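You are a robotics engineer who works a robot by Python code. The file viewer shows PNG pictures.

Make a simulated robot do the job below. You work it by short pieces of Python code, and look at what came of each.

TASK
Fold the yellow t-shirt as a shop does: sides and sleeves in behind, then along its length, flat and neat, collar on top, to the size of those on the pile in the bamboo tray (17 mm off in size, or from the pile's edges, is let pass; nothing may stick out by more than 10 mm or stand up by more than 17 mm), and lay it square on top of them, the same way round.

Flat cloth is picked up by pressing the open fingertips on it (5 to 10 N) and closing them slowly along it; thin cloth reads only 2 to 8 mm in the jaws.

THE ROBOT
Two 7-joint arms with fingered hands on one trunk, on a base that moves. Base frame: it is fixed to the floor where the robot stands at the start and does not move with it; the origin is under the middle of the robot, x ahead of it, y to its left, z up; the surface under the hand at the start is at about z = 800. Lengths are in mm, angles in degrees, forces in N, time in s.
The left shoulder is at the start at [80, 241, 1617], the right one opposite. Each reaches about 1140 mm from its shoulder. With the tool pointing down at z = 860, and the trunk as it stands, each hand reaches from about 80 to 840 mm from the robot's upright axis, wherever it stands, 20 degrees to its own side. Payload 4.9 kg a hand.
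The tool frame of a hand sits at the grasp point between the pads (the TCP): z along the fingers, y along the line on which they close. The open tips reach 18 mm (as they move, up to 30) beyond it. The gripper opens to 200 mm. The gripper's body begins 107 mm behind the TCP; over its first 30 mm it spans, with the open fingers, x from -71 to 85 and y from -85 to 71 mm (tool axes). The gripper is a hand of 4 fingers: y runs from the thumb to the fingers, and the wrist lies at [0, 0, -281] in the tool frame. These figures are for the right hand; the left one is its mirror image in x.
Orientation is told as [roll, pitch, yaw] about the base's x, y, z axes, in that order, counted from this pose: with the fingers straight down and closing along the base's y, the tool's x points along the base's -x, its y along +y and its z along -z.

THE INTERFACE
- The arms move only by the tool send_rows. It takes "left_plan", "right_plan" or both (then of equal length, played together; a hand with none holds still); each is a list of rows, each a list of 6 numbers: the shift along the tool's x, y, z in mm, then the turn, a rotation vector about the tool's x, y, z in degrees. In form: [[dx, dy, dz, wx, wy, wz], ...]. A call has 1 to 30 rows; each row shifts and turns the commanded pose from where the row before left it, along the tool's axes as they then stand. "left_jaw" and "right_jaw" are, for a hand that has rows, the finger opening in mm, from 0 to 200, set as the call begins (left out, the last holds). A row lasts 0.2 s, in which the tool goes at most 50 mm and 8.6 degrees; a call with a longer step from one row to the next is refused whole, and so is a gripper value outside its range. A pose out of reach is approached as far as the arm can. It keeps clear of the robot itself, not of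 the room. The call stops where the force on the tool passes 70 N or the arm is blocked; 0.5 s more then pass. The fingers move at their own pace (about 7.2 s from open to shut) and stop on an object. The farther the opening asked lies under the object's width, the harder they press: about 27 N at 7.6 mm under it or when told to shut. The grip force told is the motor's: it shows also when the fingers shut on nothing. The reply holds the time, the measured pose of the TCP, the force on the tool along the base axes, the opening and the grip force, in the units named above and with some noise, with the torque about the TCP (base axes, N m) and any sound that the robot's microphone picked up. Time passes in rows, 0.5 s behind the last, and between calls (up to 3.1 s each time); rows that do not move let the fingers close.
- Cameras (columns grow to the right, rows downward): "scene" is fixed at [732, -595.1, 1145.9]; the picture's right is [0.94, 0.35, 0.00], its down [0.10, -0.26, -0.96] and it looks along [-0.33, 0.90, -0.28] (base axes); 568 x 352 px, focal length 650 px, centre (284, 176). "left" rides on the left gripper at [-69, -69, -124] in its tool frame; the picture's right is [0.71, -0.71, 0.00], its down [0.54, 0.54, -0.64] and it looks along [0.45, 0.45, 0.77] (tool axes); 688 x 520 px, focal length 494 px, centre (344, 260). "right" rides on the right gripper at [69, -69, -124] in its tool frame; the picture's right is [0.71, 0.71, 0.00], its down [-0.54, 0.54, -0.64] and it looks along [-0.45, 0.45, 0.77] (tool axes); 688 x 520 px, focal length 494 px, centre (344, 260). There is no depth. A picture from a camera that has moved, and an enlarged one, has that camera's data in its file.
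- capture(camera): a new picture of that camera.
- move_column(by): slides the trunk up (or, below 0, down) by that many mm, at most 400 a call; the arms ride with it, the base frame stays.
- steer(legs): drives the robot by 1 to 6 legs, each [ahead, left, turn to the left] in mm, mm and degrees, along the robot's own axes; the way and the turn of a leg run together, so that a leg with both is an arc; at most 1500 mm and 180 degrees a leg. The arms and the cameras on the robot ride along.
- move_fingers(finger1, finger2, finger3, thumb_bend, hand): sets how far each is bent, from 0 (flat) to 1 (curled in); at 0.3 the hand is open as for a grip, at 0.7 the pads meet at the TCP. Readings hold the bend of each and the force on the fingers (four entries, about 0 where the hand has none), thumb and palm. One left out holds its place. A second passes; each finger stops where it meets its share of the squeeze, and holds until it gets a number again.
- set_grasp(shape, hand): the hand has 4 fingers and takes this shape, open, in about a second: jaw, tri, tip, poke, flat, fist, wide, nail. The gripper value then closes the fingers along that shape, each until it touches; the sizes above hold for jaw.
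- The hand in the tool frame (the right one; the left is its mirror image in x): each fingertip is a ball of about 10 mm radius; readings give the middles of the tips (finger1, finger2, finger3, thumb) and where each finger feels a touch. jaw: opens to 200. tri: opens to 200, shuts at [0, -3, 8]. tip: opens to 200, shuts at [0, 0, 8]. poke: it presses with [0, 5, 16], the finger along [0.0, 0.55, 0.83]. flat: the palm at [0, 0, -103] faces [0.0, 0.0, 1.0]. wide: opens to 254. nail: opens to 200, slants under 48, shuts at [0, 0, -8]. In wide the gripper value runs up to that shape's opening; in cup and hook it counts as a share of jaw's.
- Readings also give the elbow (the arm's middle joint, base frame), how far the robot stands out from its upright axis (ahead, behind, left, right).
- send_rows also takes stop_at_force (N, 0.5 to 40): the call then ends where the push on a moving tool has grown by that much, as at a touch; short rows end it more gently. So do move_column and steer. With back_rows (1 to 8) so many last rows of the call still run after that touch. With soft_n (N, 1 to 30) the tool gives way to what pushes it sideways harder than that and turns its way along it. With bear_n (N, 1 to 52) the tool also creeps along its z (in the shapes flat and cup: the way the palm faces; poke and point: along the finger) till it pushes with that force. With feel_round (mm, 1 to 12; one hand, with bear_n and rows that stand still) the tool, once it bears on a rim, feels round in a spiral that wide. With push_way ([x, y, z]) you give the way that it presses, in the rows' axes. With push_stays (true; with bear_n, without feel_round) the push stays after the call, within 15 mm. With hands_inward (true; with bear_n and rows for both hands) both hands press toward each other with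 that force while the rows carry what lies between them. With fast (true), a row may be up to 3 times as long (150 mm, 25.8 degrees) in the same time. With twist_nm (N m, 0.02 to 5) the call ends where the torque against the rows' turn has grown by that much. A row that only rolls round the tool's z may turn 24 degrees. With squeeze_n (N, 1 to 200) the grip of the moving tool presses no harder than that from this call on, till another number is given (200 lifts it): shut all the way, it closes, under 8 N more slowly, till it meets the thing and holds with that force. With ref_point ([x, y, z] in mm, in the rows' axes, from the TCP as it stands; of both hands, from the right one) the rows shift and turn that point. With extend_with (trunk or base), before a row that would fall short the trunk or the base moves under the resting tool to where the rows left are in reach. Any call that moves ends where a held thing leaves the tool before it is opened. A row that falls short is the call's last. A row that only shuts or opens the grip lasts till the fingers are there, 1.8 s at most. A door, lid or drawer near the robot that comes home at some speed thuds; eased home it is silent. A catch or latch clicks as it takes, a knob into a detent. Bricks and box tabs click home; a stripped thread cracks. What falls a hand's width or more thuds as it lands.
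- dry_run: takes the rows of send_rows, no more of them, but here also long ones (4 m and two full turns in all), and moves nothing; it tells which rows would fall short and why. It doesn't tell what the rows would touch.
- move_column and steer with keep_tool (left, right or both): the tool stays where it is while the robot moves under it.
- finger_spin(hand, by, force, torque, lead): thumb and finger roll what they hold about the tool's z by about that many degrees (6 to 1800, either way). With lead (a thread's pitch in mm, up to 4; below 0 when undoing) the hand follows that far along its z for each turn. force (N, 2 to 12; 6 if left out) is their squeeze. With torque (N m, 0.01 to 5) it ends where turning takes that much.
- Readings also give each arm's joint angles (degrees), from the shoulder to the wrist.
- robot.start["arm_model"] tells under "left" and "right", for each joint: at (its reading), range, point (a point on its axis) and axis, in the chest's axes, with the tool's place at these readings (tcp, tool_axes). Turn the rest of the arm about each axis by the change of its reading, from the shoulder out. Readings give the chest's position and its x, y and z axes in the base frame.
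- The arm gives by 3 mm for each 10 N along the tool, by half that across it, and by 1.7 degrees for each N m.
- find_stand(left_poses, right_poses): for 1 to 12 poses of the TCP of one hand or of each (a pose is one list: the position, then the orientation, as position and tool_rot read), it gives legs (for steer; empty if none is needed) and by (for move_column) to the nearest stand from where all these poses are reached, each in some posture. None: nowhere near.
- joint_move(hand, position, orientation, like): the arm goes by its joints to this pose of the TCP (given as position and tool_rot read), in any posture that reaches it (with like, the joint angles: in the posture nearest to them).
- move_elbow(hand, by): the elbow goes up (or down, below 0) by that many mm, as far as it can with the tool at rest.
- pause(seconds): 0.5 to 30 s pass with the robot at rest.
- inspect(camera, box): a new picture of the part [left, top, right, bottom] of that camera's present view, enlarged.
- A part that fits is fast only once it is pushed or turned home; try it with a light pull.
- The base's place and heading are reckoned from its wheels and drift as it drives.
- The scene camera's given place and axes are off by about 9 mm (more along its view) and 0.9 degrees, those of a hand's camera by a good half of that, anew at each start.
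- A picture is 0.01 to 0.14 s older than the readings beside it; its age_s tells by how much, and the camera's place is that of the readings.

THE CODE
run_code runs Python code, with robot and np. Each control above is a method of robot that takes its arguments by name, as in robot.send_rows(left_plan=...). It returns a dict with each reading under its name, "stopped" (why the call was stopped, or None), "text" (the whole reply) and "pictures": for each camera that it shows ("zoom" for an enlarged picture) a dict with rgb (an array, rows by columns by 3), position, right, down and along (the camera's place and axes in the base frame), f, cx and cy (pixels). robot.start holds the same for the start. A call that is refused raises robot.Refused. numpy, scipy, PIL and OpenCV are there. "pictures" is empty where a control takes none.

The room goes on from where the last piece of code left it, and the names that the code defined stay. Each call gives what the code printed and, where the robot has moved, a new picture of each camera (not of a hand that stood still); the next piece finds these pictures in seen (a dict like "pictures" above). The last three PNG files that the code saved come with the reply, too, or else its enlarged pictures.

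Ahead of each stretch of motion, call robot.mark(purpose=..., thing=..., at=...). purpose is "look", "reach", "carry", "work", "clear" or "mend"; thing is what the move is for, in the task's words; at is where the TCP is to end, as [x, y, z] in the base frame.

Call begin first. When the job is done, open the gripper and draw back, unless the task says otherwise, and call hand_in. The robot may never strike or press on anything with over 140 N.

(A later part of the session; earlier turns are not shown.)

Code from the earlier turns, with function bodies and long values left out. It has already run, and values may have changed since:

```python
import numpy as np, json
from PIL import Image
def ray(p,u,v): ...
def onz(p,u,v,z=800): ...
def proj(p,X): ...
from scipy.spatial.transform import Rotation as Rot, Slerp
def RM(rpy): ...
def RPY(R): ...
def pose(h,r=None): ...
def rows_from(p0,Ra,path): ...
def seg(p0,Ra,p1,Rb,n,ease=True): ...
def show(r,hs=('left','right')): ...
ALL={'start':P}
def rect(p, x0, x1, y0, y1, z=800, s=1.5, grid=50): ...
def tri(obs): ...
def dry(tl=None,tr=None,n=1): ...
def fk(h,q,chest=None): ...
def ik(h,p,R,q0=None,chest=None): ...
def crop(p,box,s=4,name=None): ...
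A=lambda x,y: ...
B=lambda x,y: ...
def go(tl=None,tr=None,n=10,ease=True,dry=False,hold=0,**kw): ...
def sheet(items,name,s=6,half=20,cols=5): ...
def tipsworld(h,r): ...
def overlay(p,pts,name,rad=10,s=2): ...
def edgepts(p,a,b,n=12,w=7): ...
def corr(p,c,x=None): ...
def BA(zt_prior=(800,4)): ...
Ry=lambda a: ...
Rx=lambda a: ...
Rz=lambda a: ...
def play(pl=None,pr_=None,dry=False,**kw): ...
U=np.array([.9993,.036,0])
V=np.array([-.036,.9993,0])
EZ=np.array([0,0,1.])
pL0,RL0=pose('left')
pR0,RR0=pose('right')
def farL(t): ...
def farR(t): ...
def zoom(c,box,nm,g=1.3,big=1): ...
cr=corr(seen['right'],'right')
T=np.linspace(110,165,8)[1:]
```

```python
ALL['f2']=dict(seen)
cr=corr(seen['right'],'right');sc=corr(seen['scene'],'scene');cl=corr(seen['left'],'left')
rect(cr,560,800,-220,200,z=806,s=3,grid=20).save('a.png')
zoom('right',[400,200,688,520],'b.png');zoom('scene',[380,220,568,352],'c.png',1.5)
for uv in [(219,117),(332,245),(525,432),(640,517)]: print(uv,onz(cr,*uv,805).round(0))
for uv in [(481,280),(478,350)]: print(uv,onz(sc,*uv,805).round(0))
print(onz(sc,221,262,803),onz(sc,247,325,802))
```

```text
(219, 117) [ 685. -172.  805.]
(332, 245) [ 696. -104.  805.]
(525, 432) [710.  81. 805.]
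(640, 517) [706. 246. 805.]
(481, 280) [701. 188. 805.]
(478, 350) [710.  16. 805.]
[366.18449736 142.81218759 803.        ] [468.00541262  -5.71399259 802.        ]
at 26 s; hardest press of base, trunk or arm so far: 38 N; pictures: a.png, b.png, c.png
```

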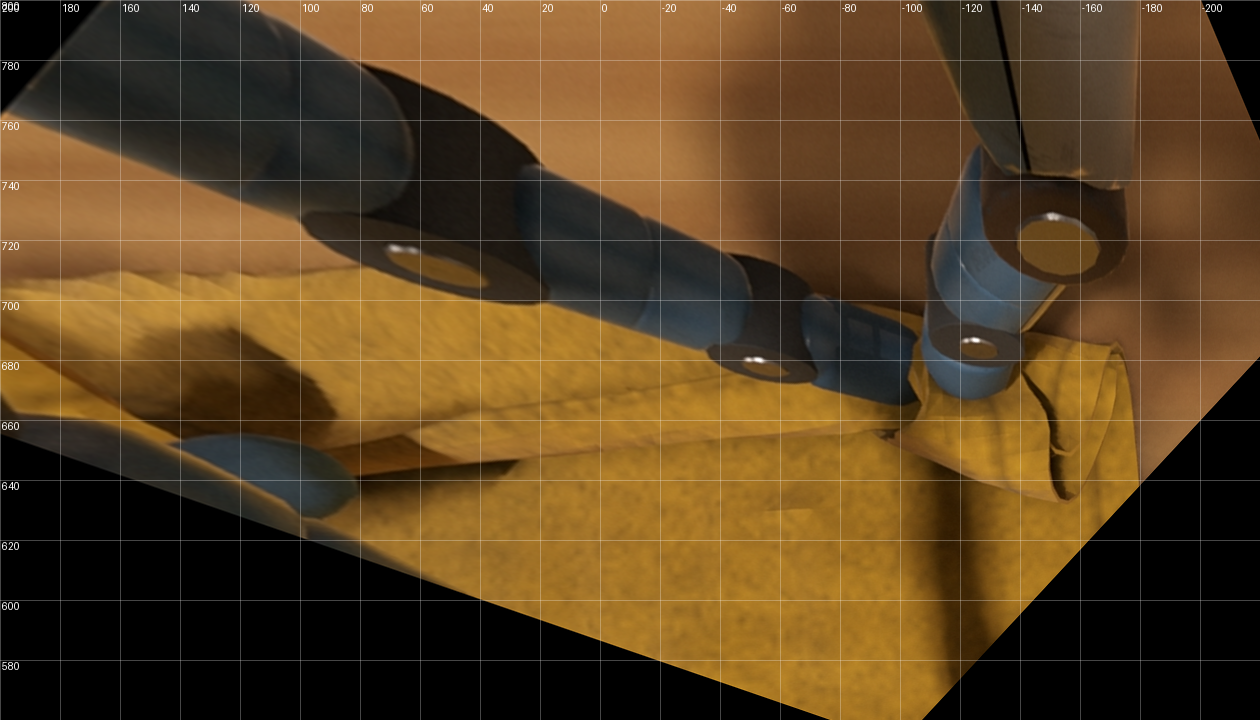

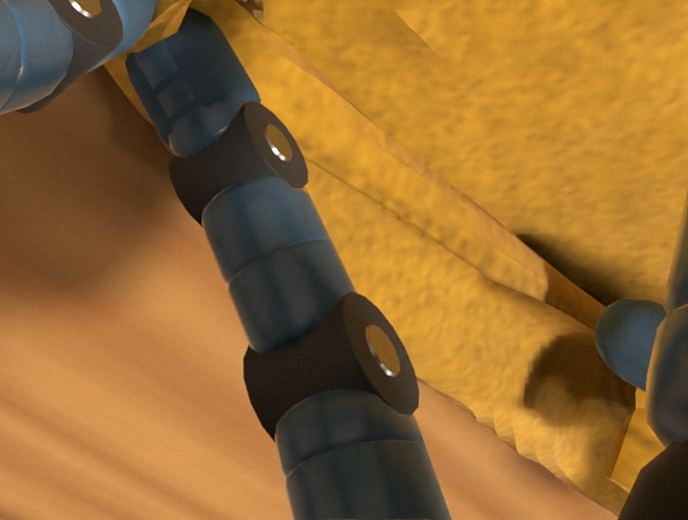

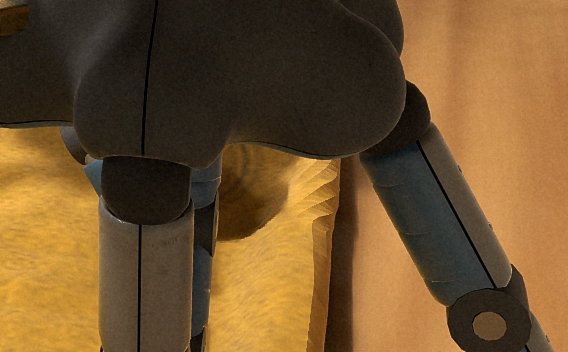

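```python
from scipy.interpolate import CubicSpline, PchipInterpolator
def curve(h,keys,n,ease=False):
    # keys: list of (pos, R); starts at the present pose; smooth through the keys
    p,R=pose(h);Ps=np.array([p]+[np.array(k[0],float) for k in keys]);Rs=[R]+[k[1] for k in keys]
    t=np.arange(len(Ps));cs=CubicSpline(t,Ps,bc_type='natural') if len(Ps)>2 else (lambda s:Ps[0]+(Ps[1]-Ps[0])*s)
    sl=Slerp(t,Rot.from_matrix(Rs));out=[]
    for i in range(1,n+1):
        s=i/n
        if ease: s=0.5*s+0.5*(3*s*s-2*s**3)
        s=min(s*t[-1],t[-1]);out.append((np.array(cs(s)),sl(s).as_matrix()))
    return out
robot.mark(purpose='mend',thing='far flap of the yellow t-shirt',at=[738,-130,866])
kl=[([672,146,885],Ry(-28)@RM([0,0,-88])),([728,148,886],Ry(-15)@RM([0,0,-88]))]
kr=[([700,-128,866],RM([0,0,36])),([738,-130,866],RM([0,0,70]))]
r=play(curve('left',kl,10),curve('right',kr,10))
```

```text
t 28.1 stopped None
left pos [727.9, 147.3, 885.4] rot [14.8, -0.4, -88.1] F [1.0, -0.7, -1.0] w 0.0 gf 14.6 ff [0.0, 0.0, 0.0, 0.0, 0.1, 0.0] 
   tips [[-115.3, -0.3, 6.0], [0.1, 10.5, 7.9], [115.9, -0.7, 5.7], [0.2, -7.3, 9.3]] q [2.9, 18.4, -15.5, 92.7, 1.6, -95.7, 14.8]
right pos [738.6, -129.2, 866.1] rot [-0.1, 0.3, 70.1] F [-3.4, -0.7, -1.6] w 0.0 gf 15.9 ff [0.0, 0.0, 0.0, 0.0, 0.1, 0.0] 
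   tips [[115.3, 0.0, 5.9], [-0.9, 10.1, 10.6], [-124.5, 0.1, 4.3], [-0.3, -8.4, 9.3]] q [30.4, 59.9, -92.6, 74.7, 60.9, -80.2, -112.5]
at 28 s; hardest press of base, trunk or arm so far: 38 N; pictures: scene, right, left
```

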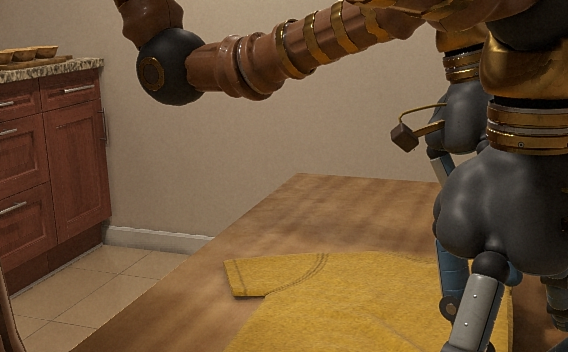

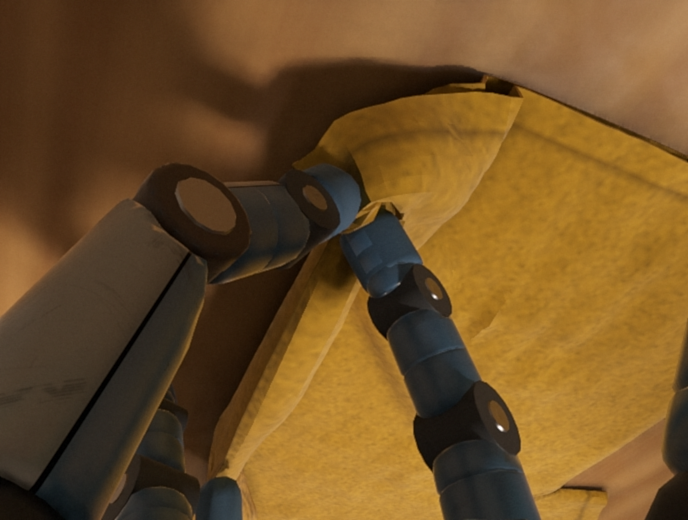

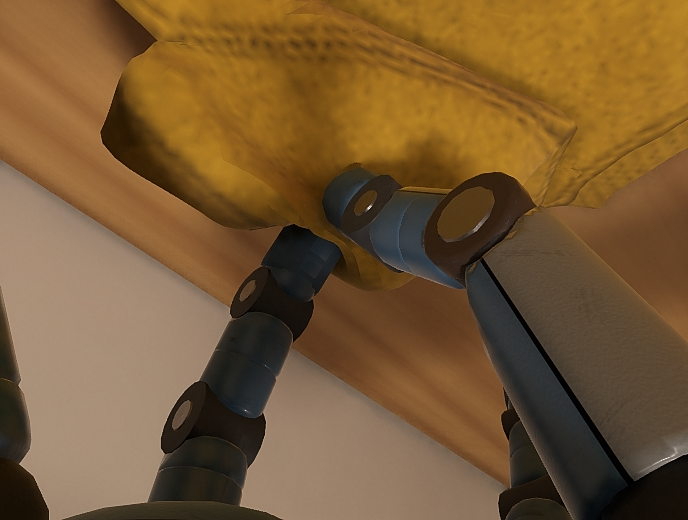

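```python
ALL['f3']=dict(seen)
cr=corr(seen['right'],'right');sc=corr(seen['scene'],'scene');cl=corr(seen['left'],'left')
rect(cr,420,820,-230,200,z=802,s=2.5,grid=20).save('a.png')
zoom('right',[150,40,560,350],'b.png',big=1.3);zoom('scene',[320,220,568,352],'c.png',1.2,big=1.5)
for uv in [(577,125),(585,207),(550,205),(310,3),(155,40)]: print(uv,onz(cl,*uv,808).round(0),onz(cl,*uv,825).round(0))
print(onz(sc,224,261,803),onz(sc,266,296,802),onz(cr,565,487,802),onz(cr,688,427,802),onz(cr,688,158,802),onz(cr,490,75,802))
```

```text
(577, 125) [670. 203. 808.] [666. 191. 825.]
(585, 207) [685. 245. 808.] [680. 229. 825.]
(550, 205) [697. 236. 808.] [691. 221. 825.]
(310, 3) [720. 101. 808.] [712.  99. 825.]
(155, 40) [781.  69. 808.] [767.  70. 825.]
[368.58182705 147.23497551 803.        ] [461.44402872  67.51352744 802.        ] [456.24973236  67.9838365  802.        ] [439.03318445 -36.02927919 802.        ] [ 606.76951885 -183.72494898  802.        ] [ 702.60808238 -177.62957424  802.        ]
at 28 s; hardest press of base, trunk or arm so far: 38 N; pictures: a.png, b.png, c.png
```

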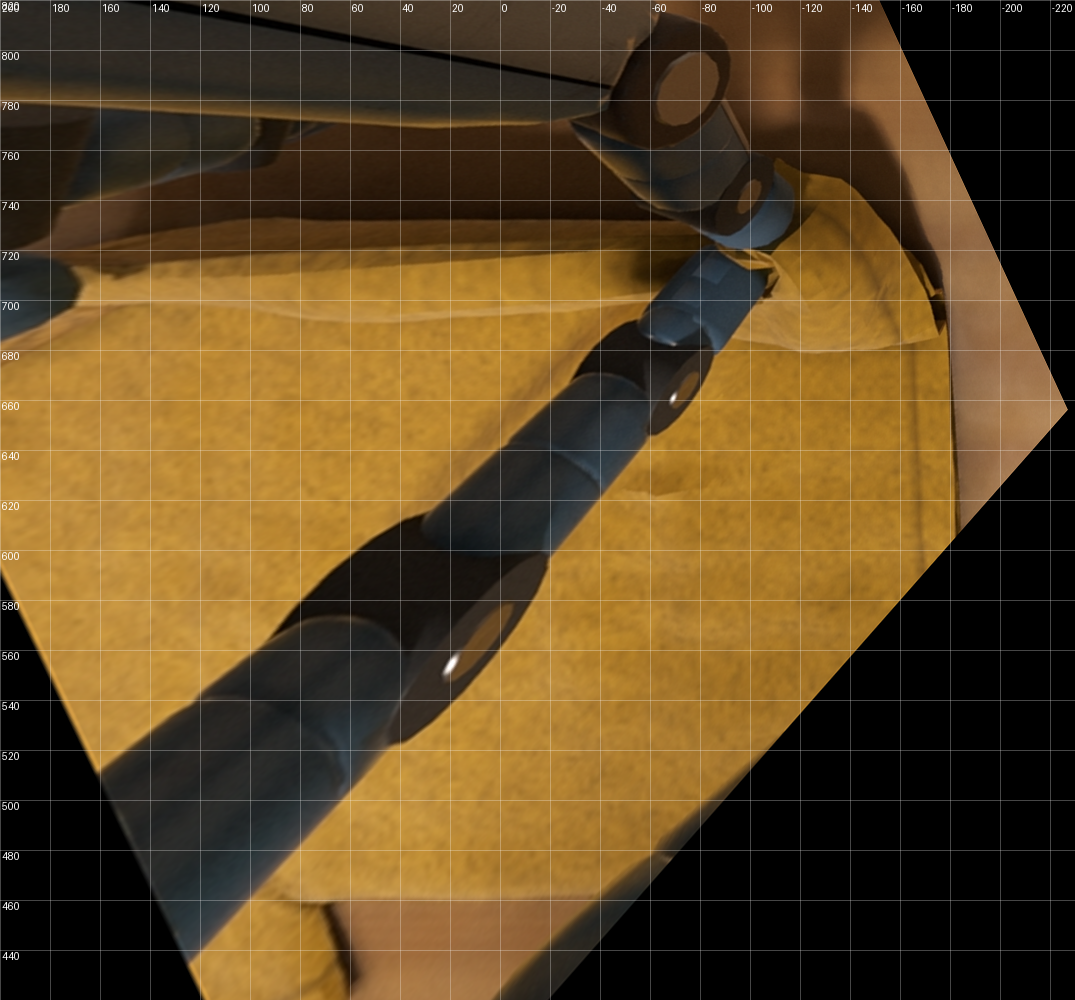

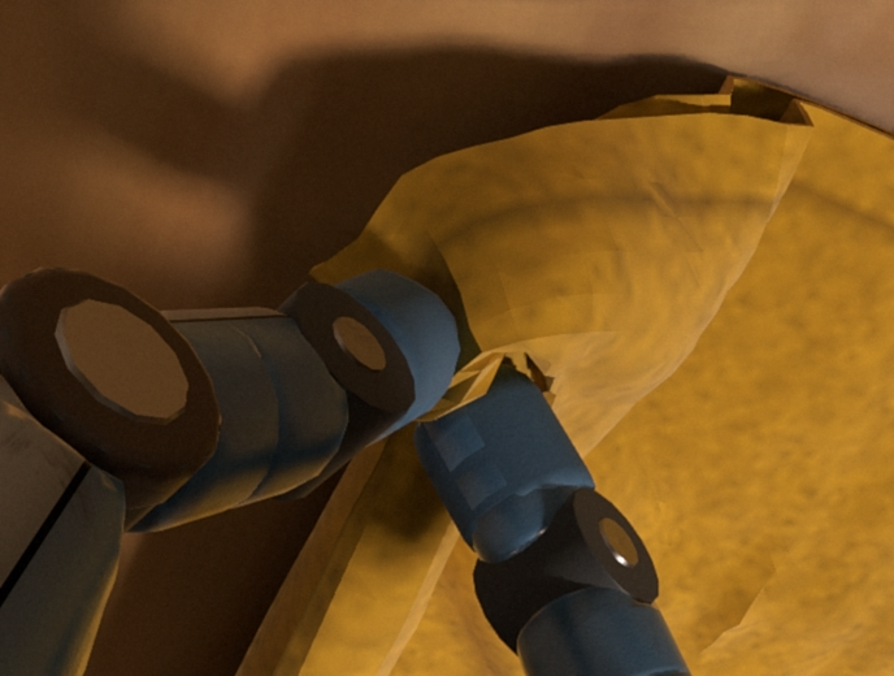

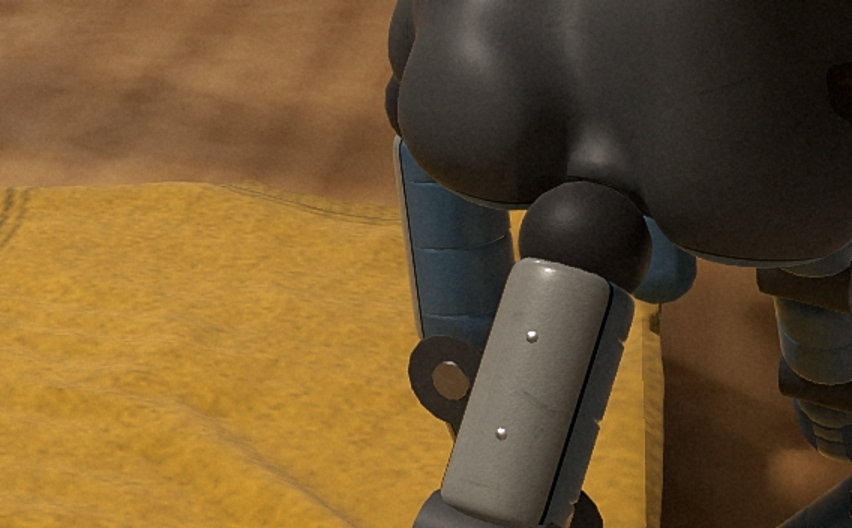

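```python
robot.mark(purpose='mend',thing='far flap of the yellow t-shirt',at=[766,-132,874])
kl=[([768,150,903],Ry(-10)@RM([0,0,-88]))]
kr=[([766,-132,874],RM([0,0,85]))]
r=play(curve('left',kl,5,True),curve('right',kr,5,True))
```

```text
t 29.7 stopped None
left pos [768.4, 149.7, 903.6] rot [10.3, -0.7, -88.0] F [0.7, -0.3, -0.5] w 0.0 gf 14.8 ff [0.0, 0.1, 0.1, 0.0, 0.1, 0.0] 
   tips [[-115.3, -0.3, 6.0], [0.1, 10.5, 7.9], [115.9, -0.7, 5.7], [0.2, -7.3, 9.3]] q [2.0, 26.9, -14.3, 83.2, 4.8, -98.8, 14.7]
right pos [765.7, -131.9, 874.2] rot [0.1, -0.2, 84.7] F [-3.7, 1.3, 2.3] w 0.0 gf 14.7 ff [0.1, 0.0, 0.0, 0.1, 0.1, 0.0] 
   tips [[115.3, 0.0, 5.9], [-0.9, 10.1, 10.6], [-124.5, 0.1, 4.3], [-0.3, -8.4, 9.3]] q [27.8, 62.1, -92.0, 69.4, 64.1, -78.6, -130.1]
at 30 s; hardest press of base, trunk or arm so far: 38 N; pictures: scene, right, left
```

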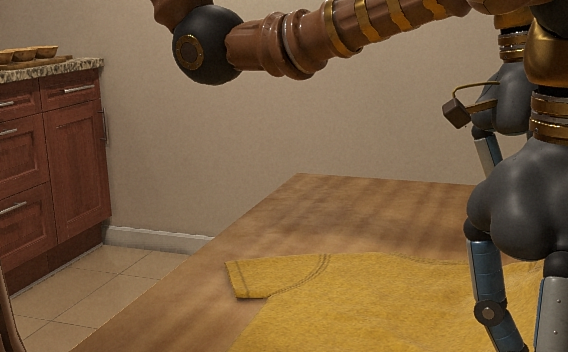

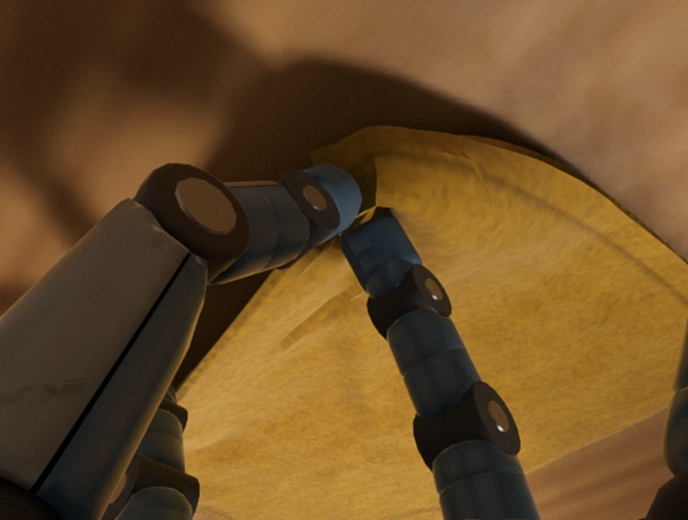

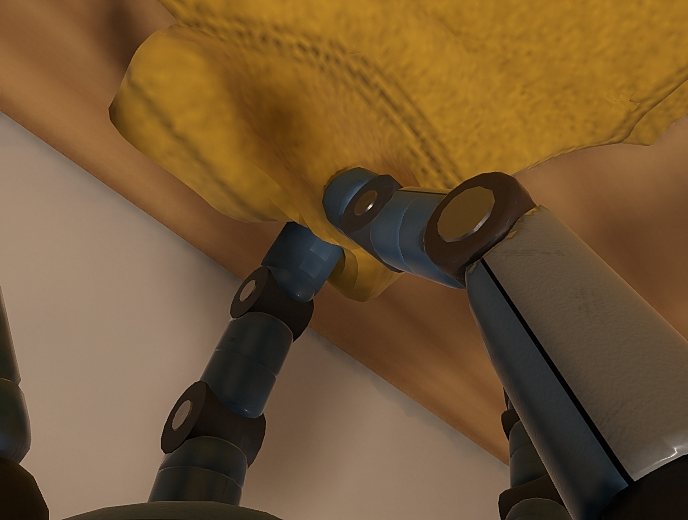

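```python
ALL['f4']=dict(seen)
cr=corr(seen['right'],'right');sc=corr(seen['scene'],'scene');cl=corr(seen['left'],'left')
rect(sc,330,830,-120,300,z=802,s=2,grid=20).save('a.png')
rect(cr,420,820,-230,200,z=802,s=2,grid=20).save('b.png')
for uv in [(527,472),(665,411),(688,263),(560,162)]: print(uv,onz(cr,*uv,801).round(0))
print(onz(cl,650,146,803),onz(cl,622,143,803))
```

```text
(527, 472) [466.   4. 801.]
(665, 411) [ 464. -112.  801.]
(688, 263) [ 585. -188.  801.]
(560, 162) [ 685. -181.  801.]
[687.20436345 252.43269757 803.        ] [695.99908019 243.46856255 803.        ]
at 30 s; hardest press of base, trunk or arm so far: 38 N; pictures: a.png, b.png
```

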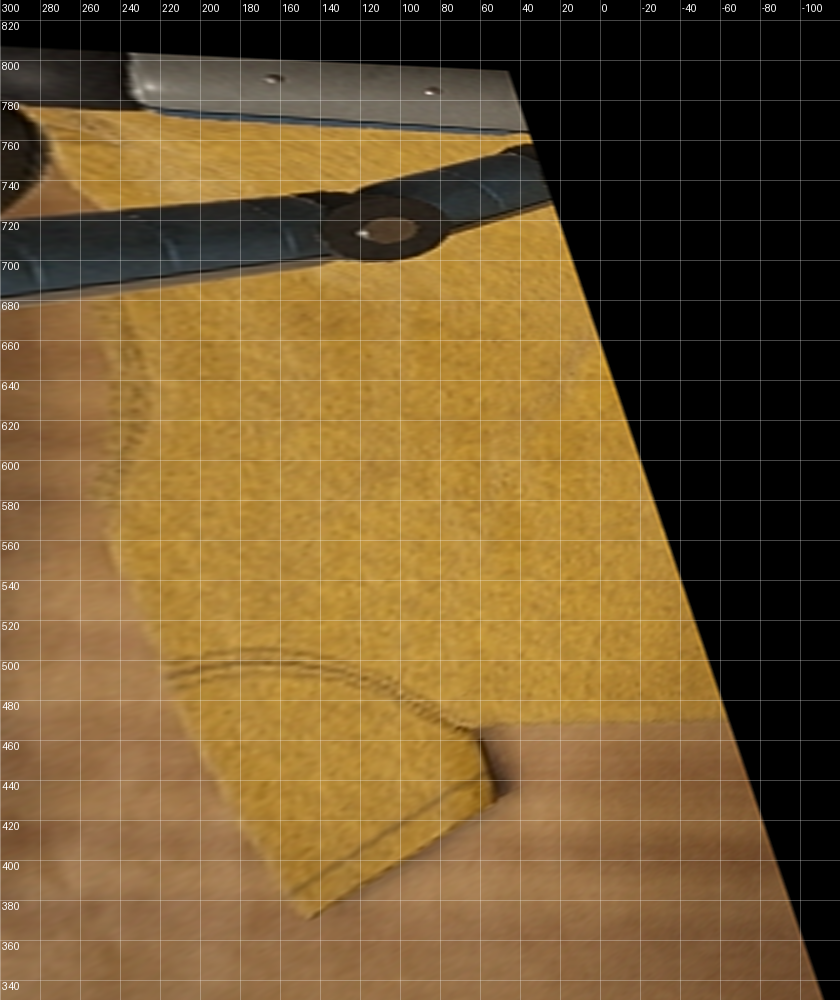

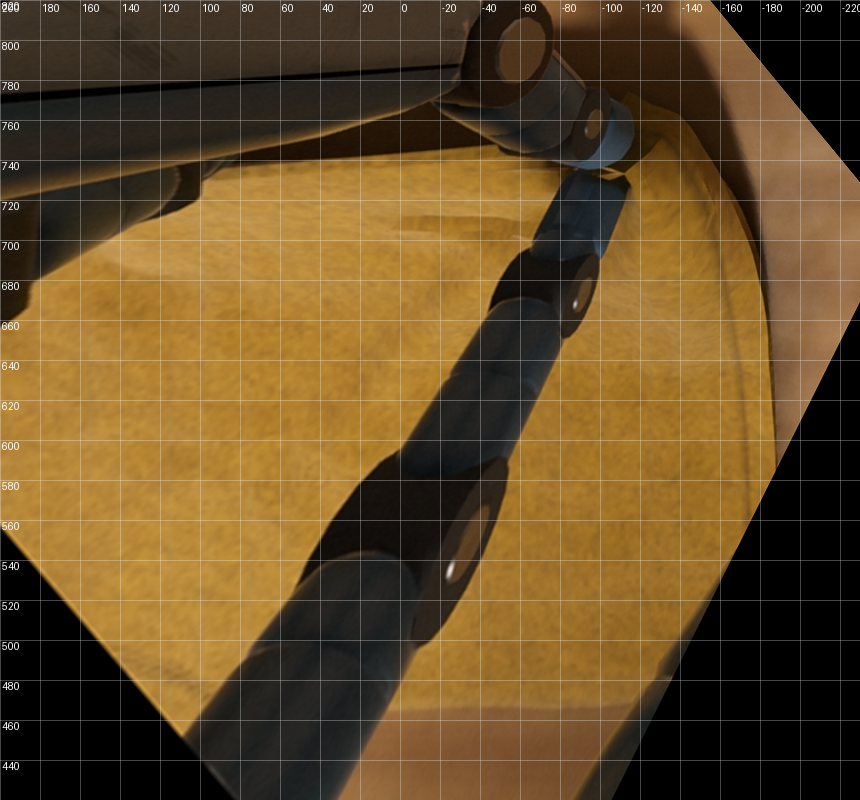

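```python
robot.mark(purpose='work',thing='fold the far side and sleeve of the yellow t-shirt in',at=[638,146,837])
kl=[([726,149,891],Ry(-18)@RM([0,0,-88])),([680,147,867],Ry(-28)@RM([0,0,-88])),([638,146,837],Ry(-35)@RM([0,0,-88]))]
kr=[([732,-132,863],RM([0,0,100])),([708,-133,850],RM([0,0,115])),([688,-134,835],RM([0,0,127]))]
r=play(curve('left',kl,12,True),curve('right',kr,12,True))
```

```text
t 33.0 stopped None
left pos [637.7, 146.7, 837.0] rot [34.8, -0.9, -88.6] F [1.1, -1.7, -1.9] w 0.0 gf 15.6 ff [0.0, 0.1, 0.0, 0.0, 0.1, 0.0] 
   tips [[-115.3, -0.3, 6.0], [0.1, 10.5, 7.9], [115.9, -0.7, 5.7], [0.2, -7.3, 9.3]] q [3.9, -6.5, -15.7, 109.1, -8.8, -68.4, 13.5]
right pos [688.6, -135.1, 834.5] rot [-0.4, -0.1, 126.8] F [-2.3, 2.4, 1.4] w 0.0 gf 14.9 ff [0.1, 0.0, 0.1, 0.0, 0.1, 0.0] 
   tips [[115.3, 0.0, 5.9], [-2.2, 9.5, 9.6], [-124.5, 0.1, 4.3], [-0.3, -8.4, 9.3]] q [34.9, 62.3, -103.9, 81.8, 63.2, -73.4, -162.6]
at 33 s; hardest press of base, trunk or arm so far: 38 N; pictures: scene, right, left
```

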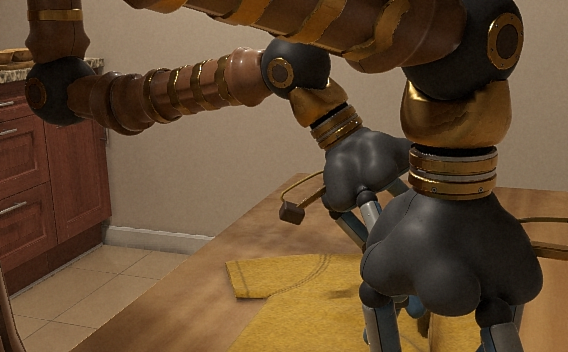

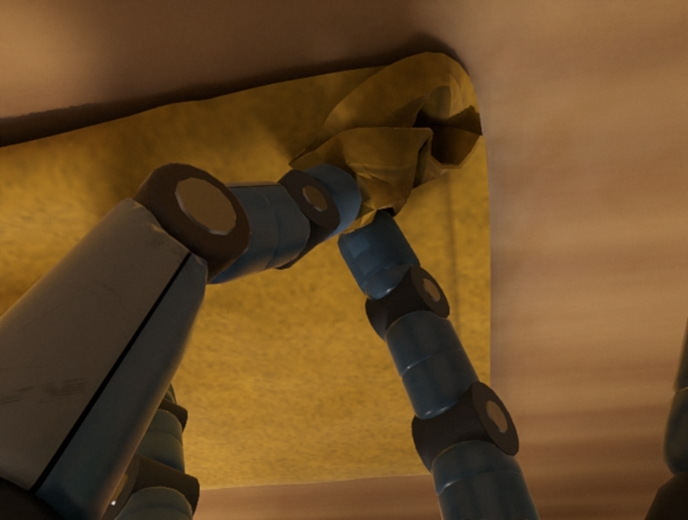

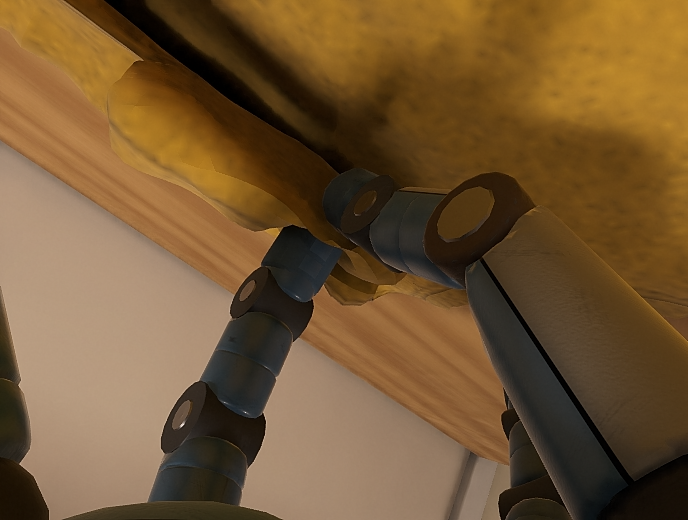

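```python
ALL['f5']=dict(seen)
cr=corr(seen['right'],'right');sc=corr(seen['scene'],'scene');cl=corr(seen['left'],'left')
rect(cr,440,780,-230,60,z=805,s=3,grid=20).save('a.png')
zoom('right',[260,30,520,230],'b.png',1.6,big=1.3)
zoom('scene',[330,270,510,352],'c.png',1.3,big=1.6)
for uv in [(0,147),(170,104),(390,66),(440,52),(482,130),(490,390),(430,475),(205,488)]: print(uv,onz(cr,*uv,805).round(0))
for uv in [(0,30),(100,112),(440,305)]: print(uv,onz(cl,*uv,808).round(0))
print(onz(sc,476,320,805),onz(sc,479,350,805))
```

```text
(0, 147) [722. -18. 805.]
(170, 104) [728. -82. 805.]
(390, 66) [ 730. -153.  805.]
(440, 52) [ 732. -168.  805.]
(482, 130) [ 705. -181.  805.]
(490, 390) [ 559. -189.  805.]
(430, 475) [ 473. -155.  805.]
(205, 488) [473.  -7. 805.]
(0, 30) [743.  25. 808.]
(100, 112) [748.  69. 808.]
(440, 305) [678. 235. 808.]
[703.38990673  79.54862596 805.        ] [710.9061258   16.08728085 805.        ]
at 33 s; hardest press of base, trunk or arm so far: 38 N; pictures: a.png, b.png, c.png
```

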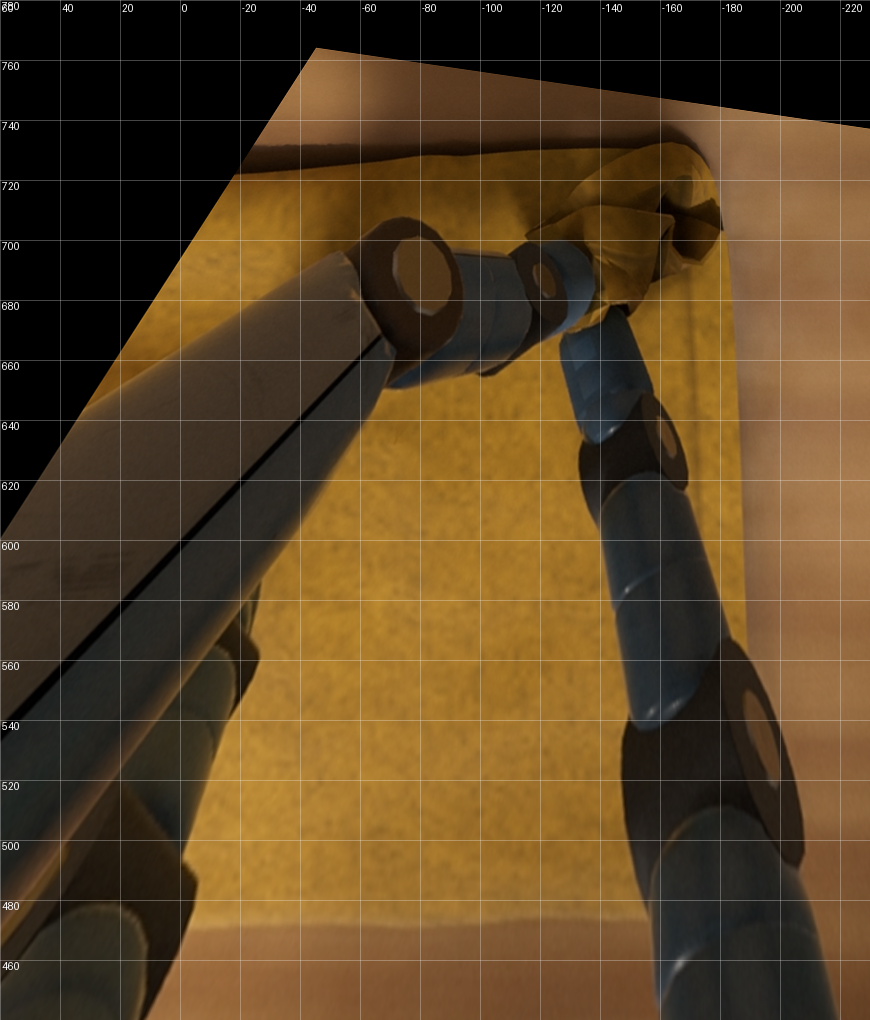

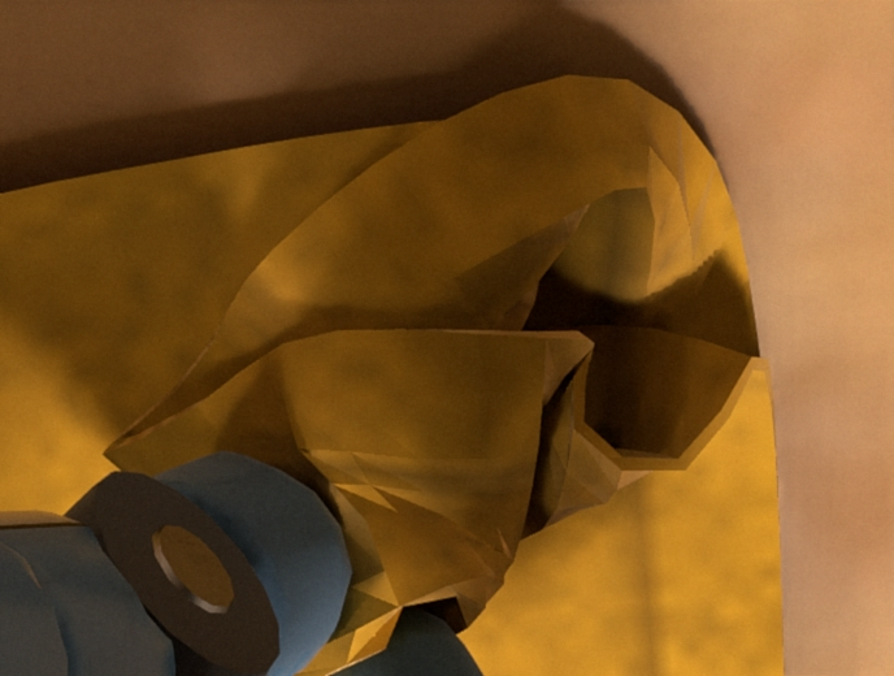

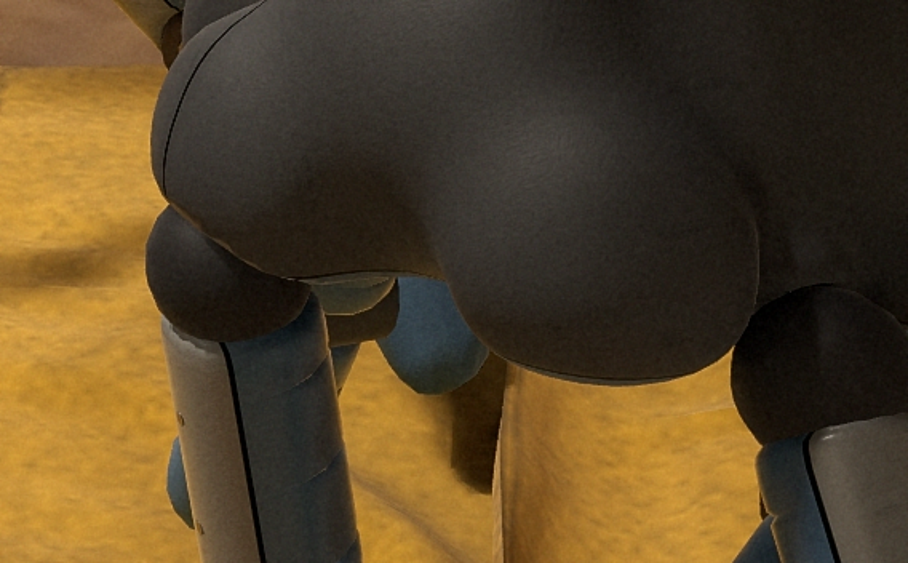

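```python
robot.mark(purpose='clear',thing='far flap of the yellow t-shirt',at=[590,146,900])
pl,Rl=pose('left');pq,Rq=pose('right')
L=[(pl,Rl)]*2+curve('left',[([618,146,838],Rl),([592,146,848],Rl),([575,146,900],Ry(-25)@RM([0,0,-88]))],10)
Rr=[(pq,Rq)]*2+curve('right',[([672,-147,834],Rq),([655,-160,842],Rq),([640,-170,900],Rq)],10)
r=play(L,Rr,left_jaw=36,right_jaw=36)
```

```text
t 36.7 stopped None
left pos [574.5, 146.5, 900.3] rot [25.2, -1.0, -88.1] F [1.1, -0.8, -2.1] w 36.8 gf 0.1 ff [0.0, 0.0, 0.0, 0.0, 0.1, 0.1] 
   tips [[-144.2, 0.8, -11.0], [-0.5, 28.2, 7.9], [146.4, 0.2, -13.2], [0.4, -28.4, 8.3]] q [3.6, -6.8, -16.2, 121.6, -7.0, -90.1, 12.7]
right pos [639.8, -170.0, 900.3] rot [-0.3, -0.2, 127.3] F [0.1, -1.0, 0.3] w 36.3 gf 0.1 ff [0.1, 0.1, 0.0, 0.0, 0.1, 0.1] 
   tips [[146.5, 0.0, -14.5], [0.3, 28.4, 7.3], [-143.0, 0.2, -11.5], [0.0, -28.2, 7.8]] q [44.7, 65.9, -105.0, 98.1, 63.5, -79.4, -158.3]
at 37 s; hardest press of base, trunk or arm so far: 38 N; pictures: scene, right, left
```

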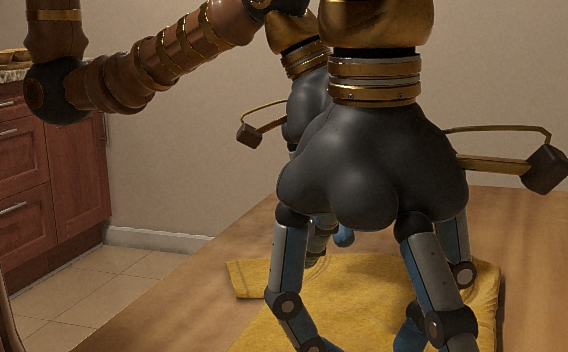

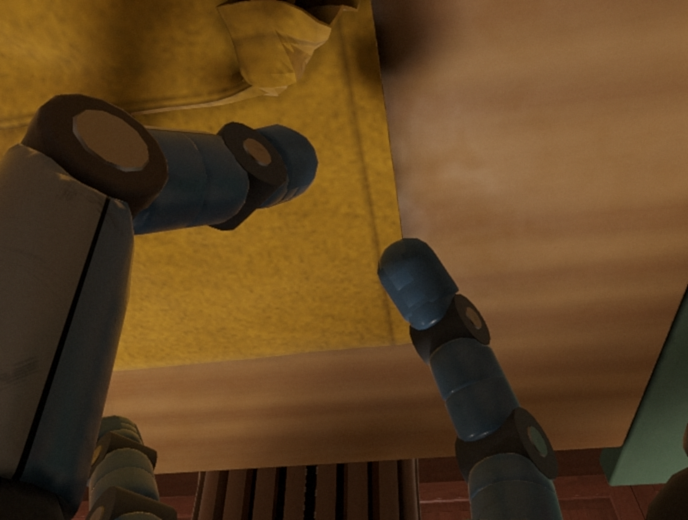

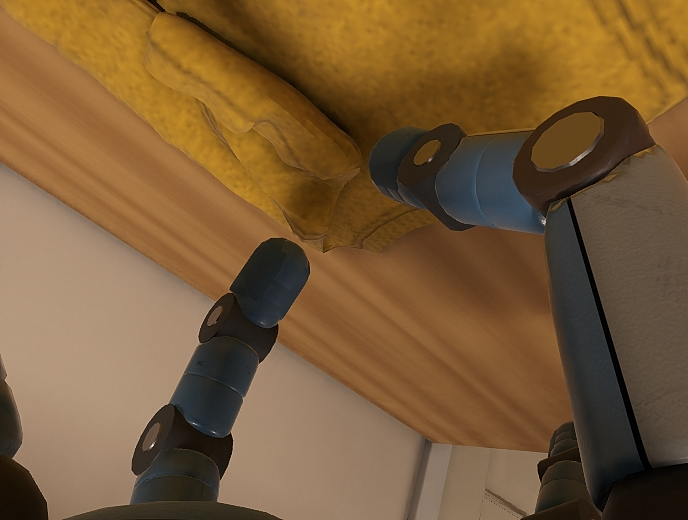

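```python
ALL['r1']=dict(seen)
cr=corr(seen['right'],'right');sc=corr(seen['scene'],'scene');cl=corr(seen['left'],'left')
zoom('left',[110,0,450,260],'a.png',1.4,big=1.4)
zoom('right',[170,0,400,170],'b.png',1.5,big=1.2)
rect(cl,540,780,0,290,z=812,s=3.5,grid=20).save('c.png')
print(onz(cr,412,346,801),onz(cr,118,371,801),onz(cr,150,110,807),onz(cr,0,126,807),onz(cr,250,92,812),onz(cr,218,8,815))
print(onz(sc,499,264,805),onz(sc,496,350,805))
```

```text
[ 466.68180241 -189.31876488  801.        ] [465.08442359  25.47551631 801.        ] [654.47377605 -78.7781763  807.        ] [656.49157997  -5.20397246 807.        ] [ 658.24029566 -127.89373602  812.        ] [ 693.16284165 -124.9972089   815.        ]
[720.343204   247.45896516 805.        ] [726.88285725  21.50556391 805.        ]
at 37 s; hardest press of base, trunk or arm so far: 38 N; pictures: a.png, b.png, c.png
```

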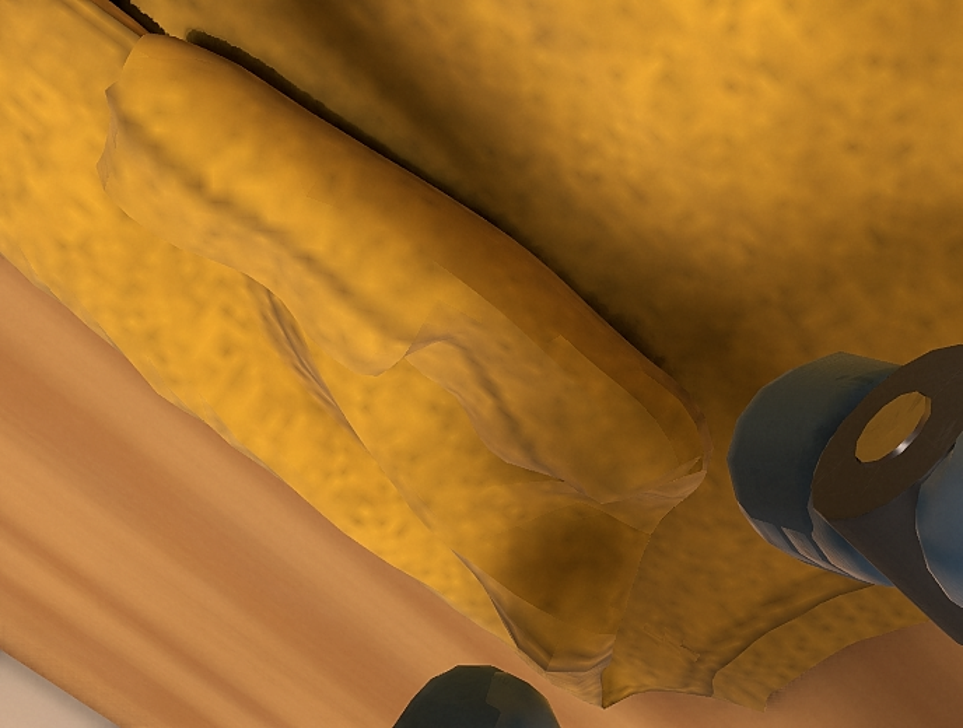

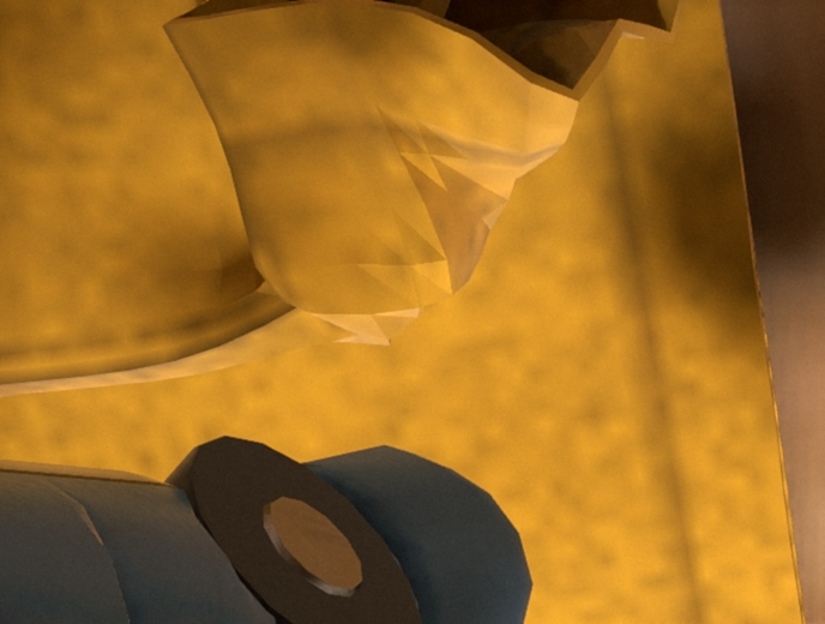

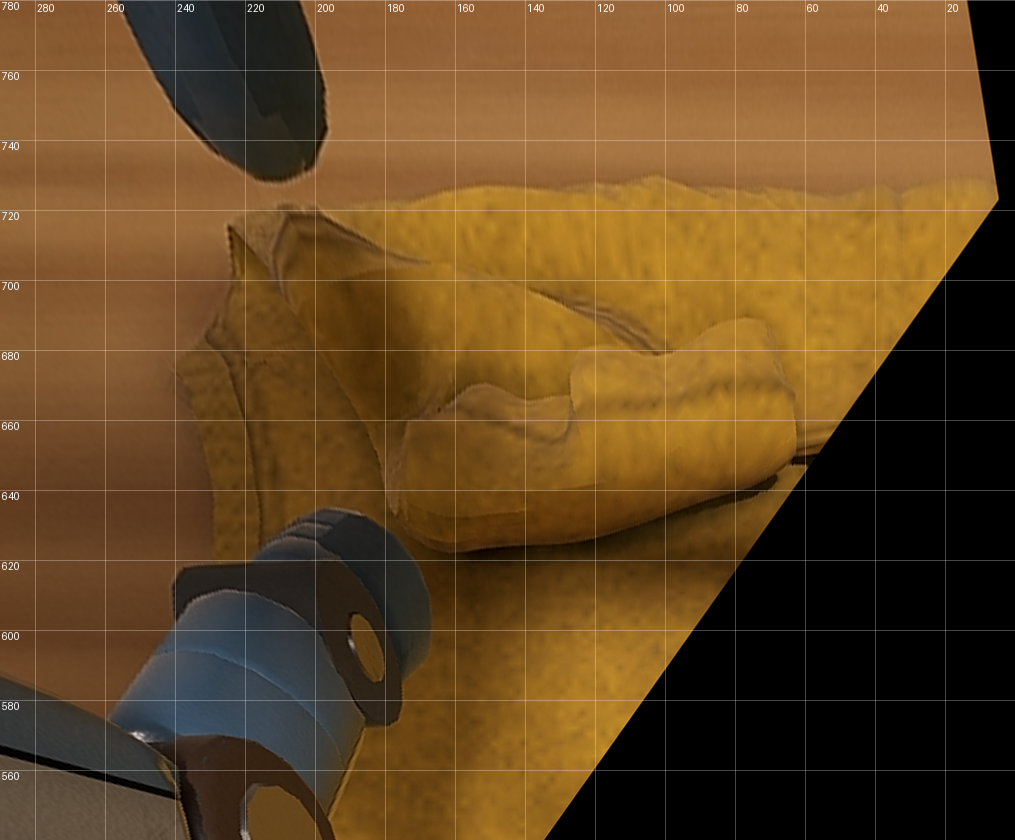

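```python
robot.mark(purpose='mend',thing='curled cuff and hem corner of the yellow t-shirt',at=[684,123,858])
r=play(curve('left',[([684,123,858],RM([0,0,-170]))],13,True),curve('right',[([690,-135,862],RM([0,0,127]))],13,True))
```

```text
t 39.6 stopped None
left pos [684.9, 123.5, 857.4] rot [-0.1, -0.4, -170.3] F [1.2, -0.4, -0.4] w 36.8 gf 0.1 ff [0.1, 0.1, 0.1, 0.0, 0.0, 0.1] 
   tips [[-144.2, 0.8, -11.0], [-0.5, 28.2, 7.9], [146.4, 0.2, -13.2], [0.4, -28.4, 8.3]] q [6.3, 23.2, -23.9, 84.4, 9.6, -105.7, -61.8]
right pos [689.6, -134.6, 861.7] rot [0.1, 0.0, 126.8] F [-0.9, -0.7, 0.5] w 36.3 gf 0.0 ff [0.1, 0.1, 0.1, 0.0, 0.1, 0.0] 
   tips [[146.5, 0.0, -14.5], [0.3, 28.4, 7.3], [-143.0, 0.2, -11.5], [0.0, -28.2, 7.8]] q [35.5, 63.6, -102.3, 84.6, 63.8, -76.5, -161.6]
at 40 s; hardest press of base, trunk or arm so far: 38 N; pictures: scene, right, left
```

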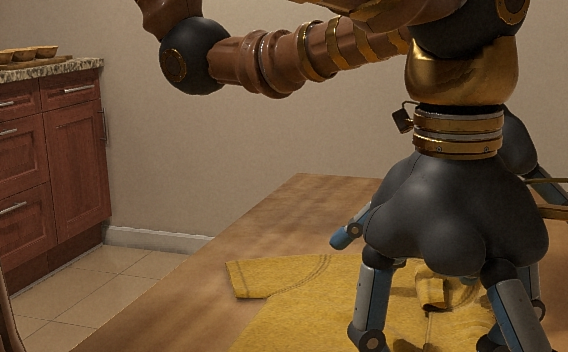

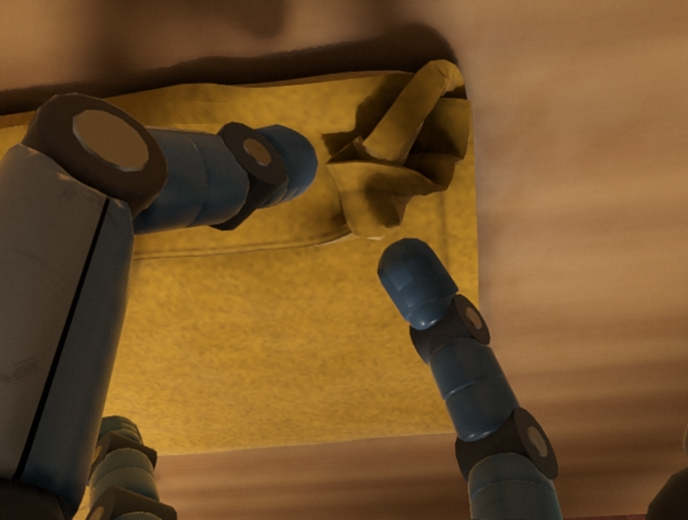

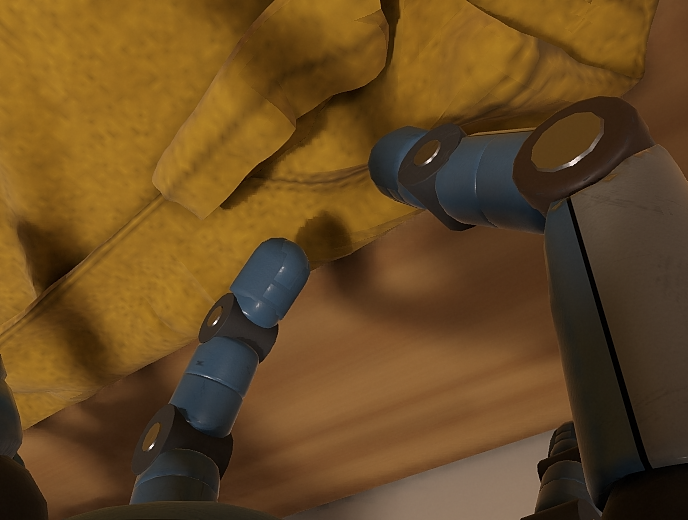

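```python
ALL['s0']=dict(seen)
cr=corr(seen['right'],'right');sc=corr(seen['scene'],'scene');cl=corr(seen['left'],'left')
cl1=corr(ALL['r1']['left'],'left');cr1=corr(ALL['r1']['right'],'right');cr5=corr(ALL['f5']['right'],'right')
Zl=lambda x,y:(110+x*340/963,y*260/728*0.99)
print('notch',tri([(cl1,253,127),(cl,296,128)]))
print('cuff bottom',tri([(cl1,145,58),(cl,203,218)]))
print('crest low end',tri([(cl1,160,12),(cl,153,182)]))
print('armpit',tri([(cl1,160,11),(cl,163,198)]))
print('hem corner',tri([(cr1,217,7),(cr,327,163)]))
print('hem crest',tri([(cr1,278,95),(cr,381,238)]))
print('hem 2',tri([(cr1,330,27),(cr,446,188)]))
zoom('scene',[400,250,520,330],'a.png',1.5,big=1.6)
zoom('right',[300,40,500,260],'b.png',1.6,big=1.5)
rect(cl,580,760,-60,260,z=815,s=3.5,grid=20).save('c.png')
```

```text
notch (array([659. , 124. , 819.2]), [1.4, 1.4])
cuff bottom (array([667.7,  69.7, 822.6]), [0.7, 0.7])
crest low end (array([646.2,  62.8, 816.1]), [0.3, 0.3])
armpit (array([652.7,  60.5, 812.5]), [2.9, 2.9])
hem corner (array([ 694.7, -126.5,  820.5]), [0.2, 0.2])
hem crest (array([ 660.6, -142.9,  825.7]), [0.4, 0.4])
hem 2 (array([ 685. , -168.5,  832.5]), [0.3, 0.3])
at 40 s; hardest press of base, trunk or arm so far: 38 N; pictures: a.png, b.png, c.png
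```

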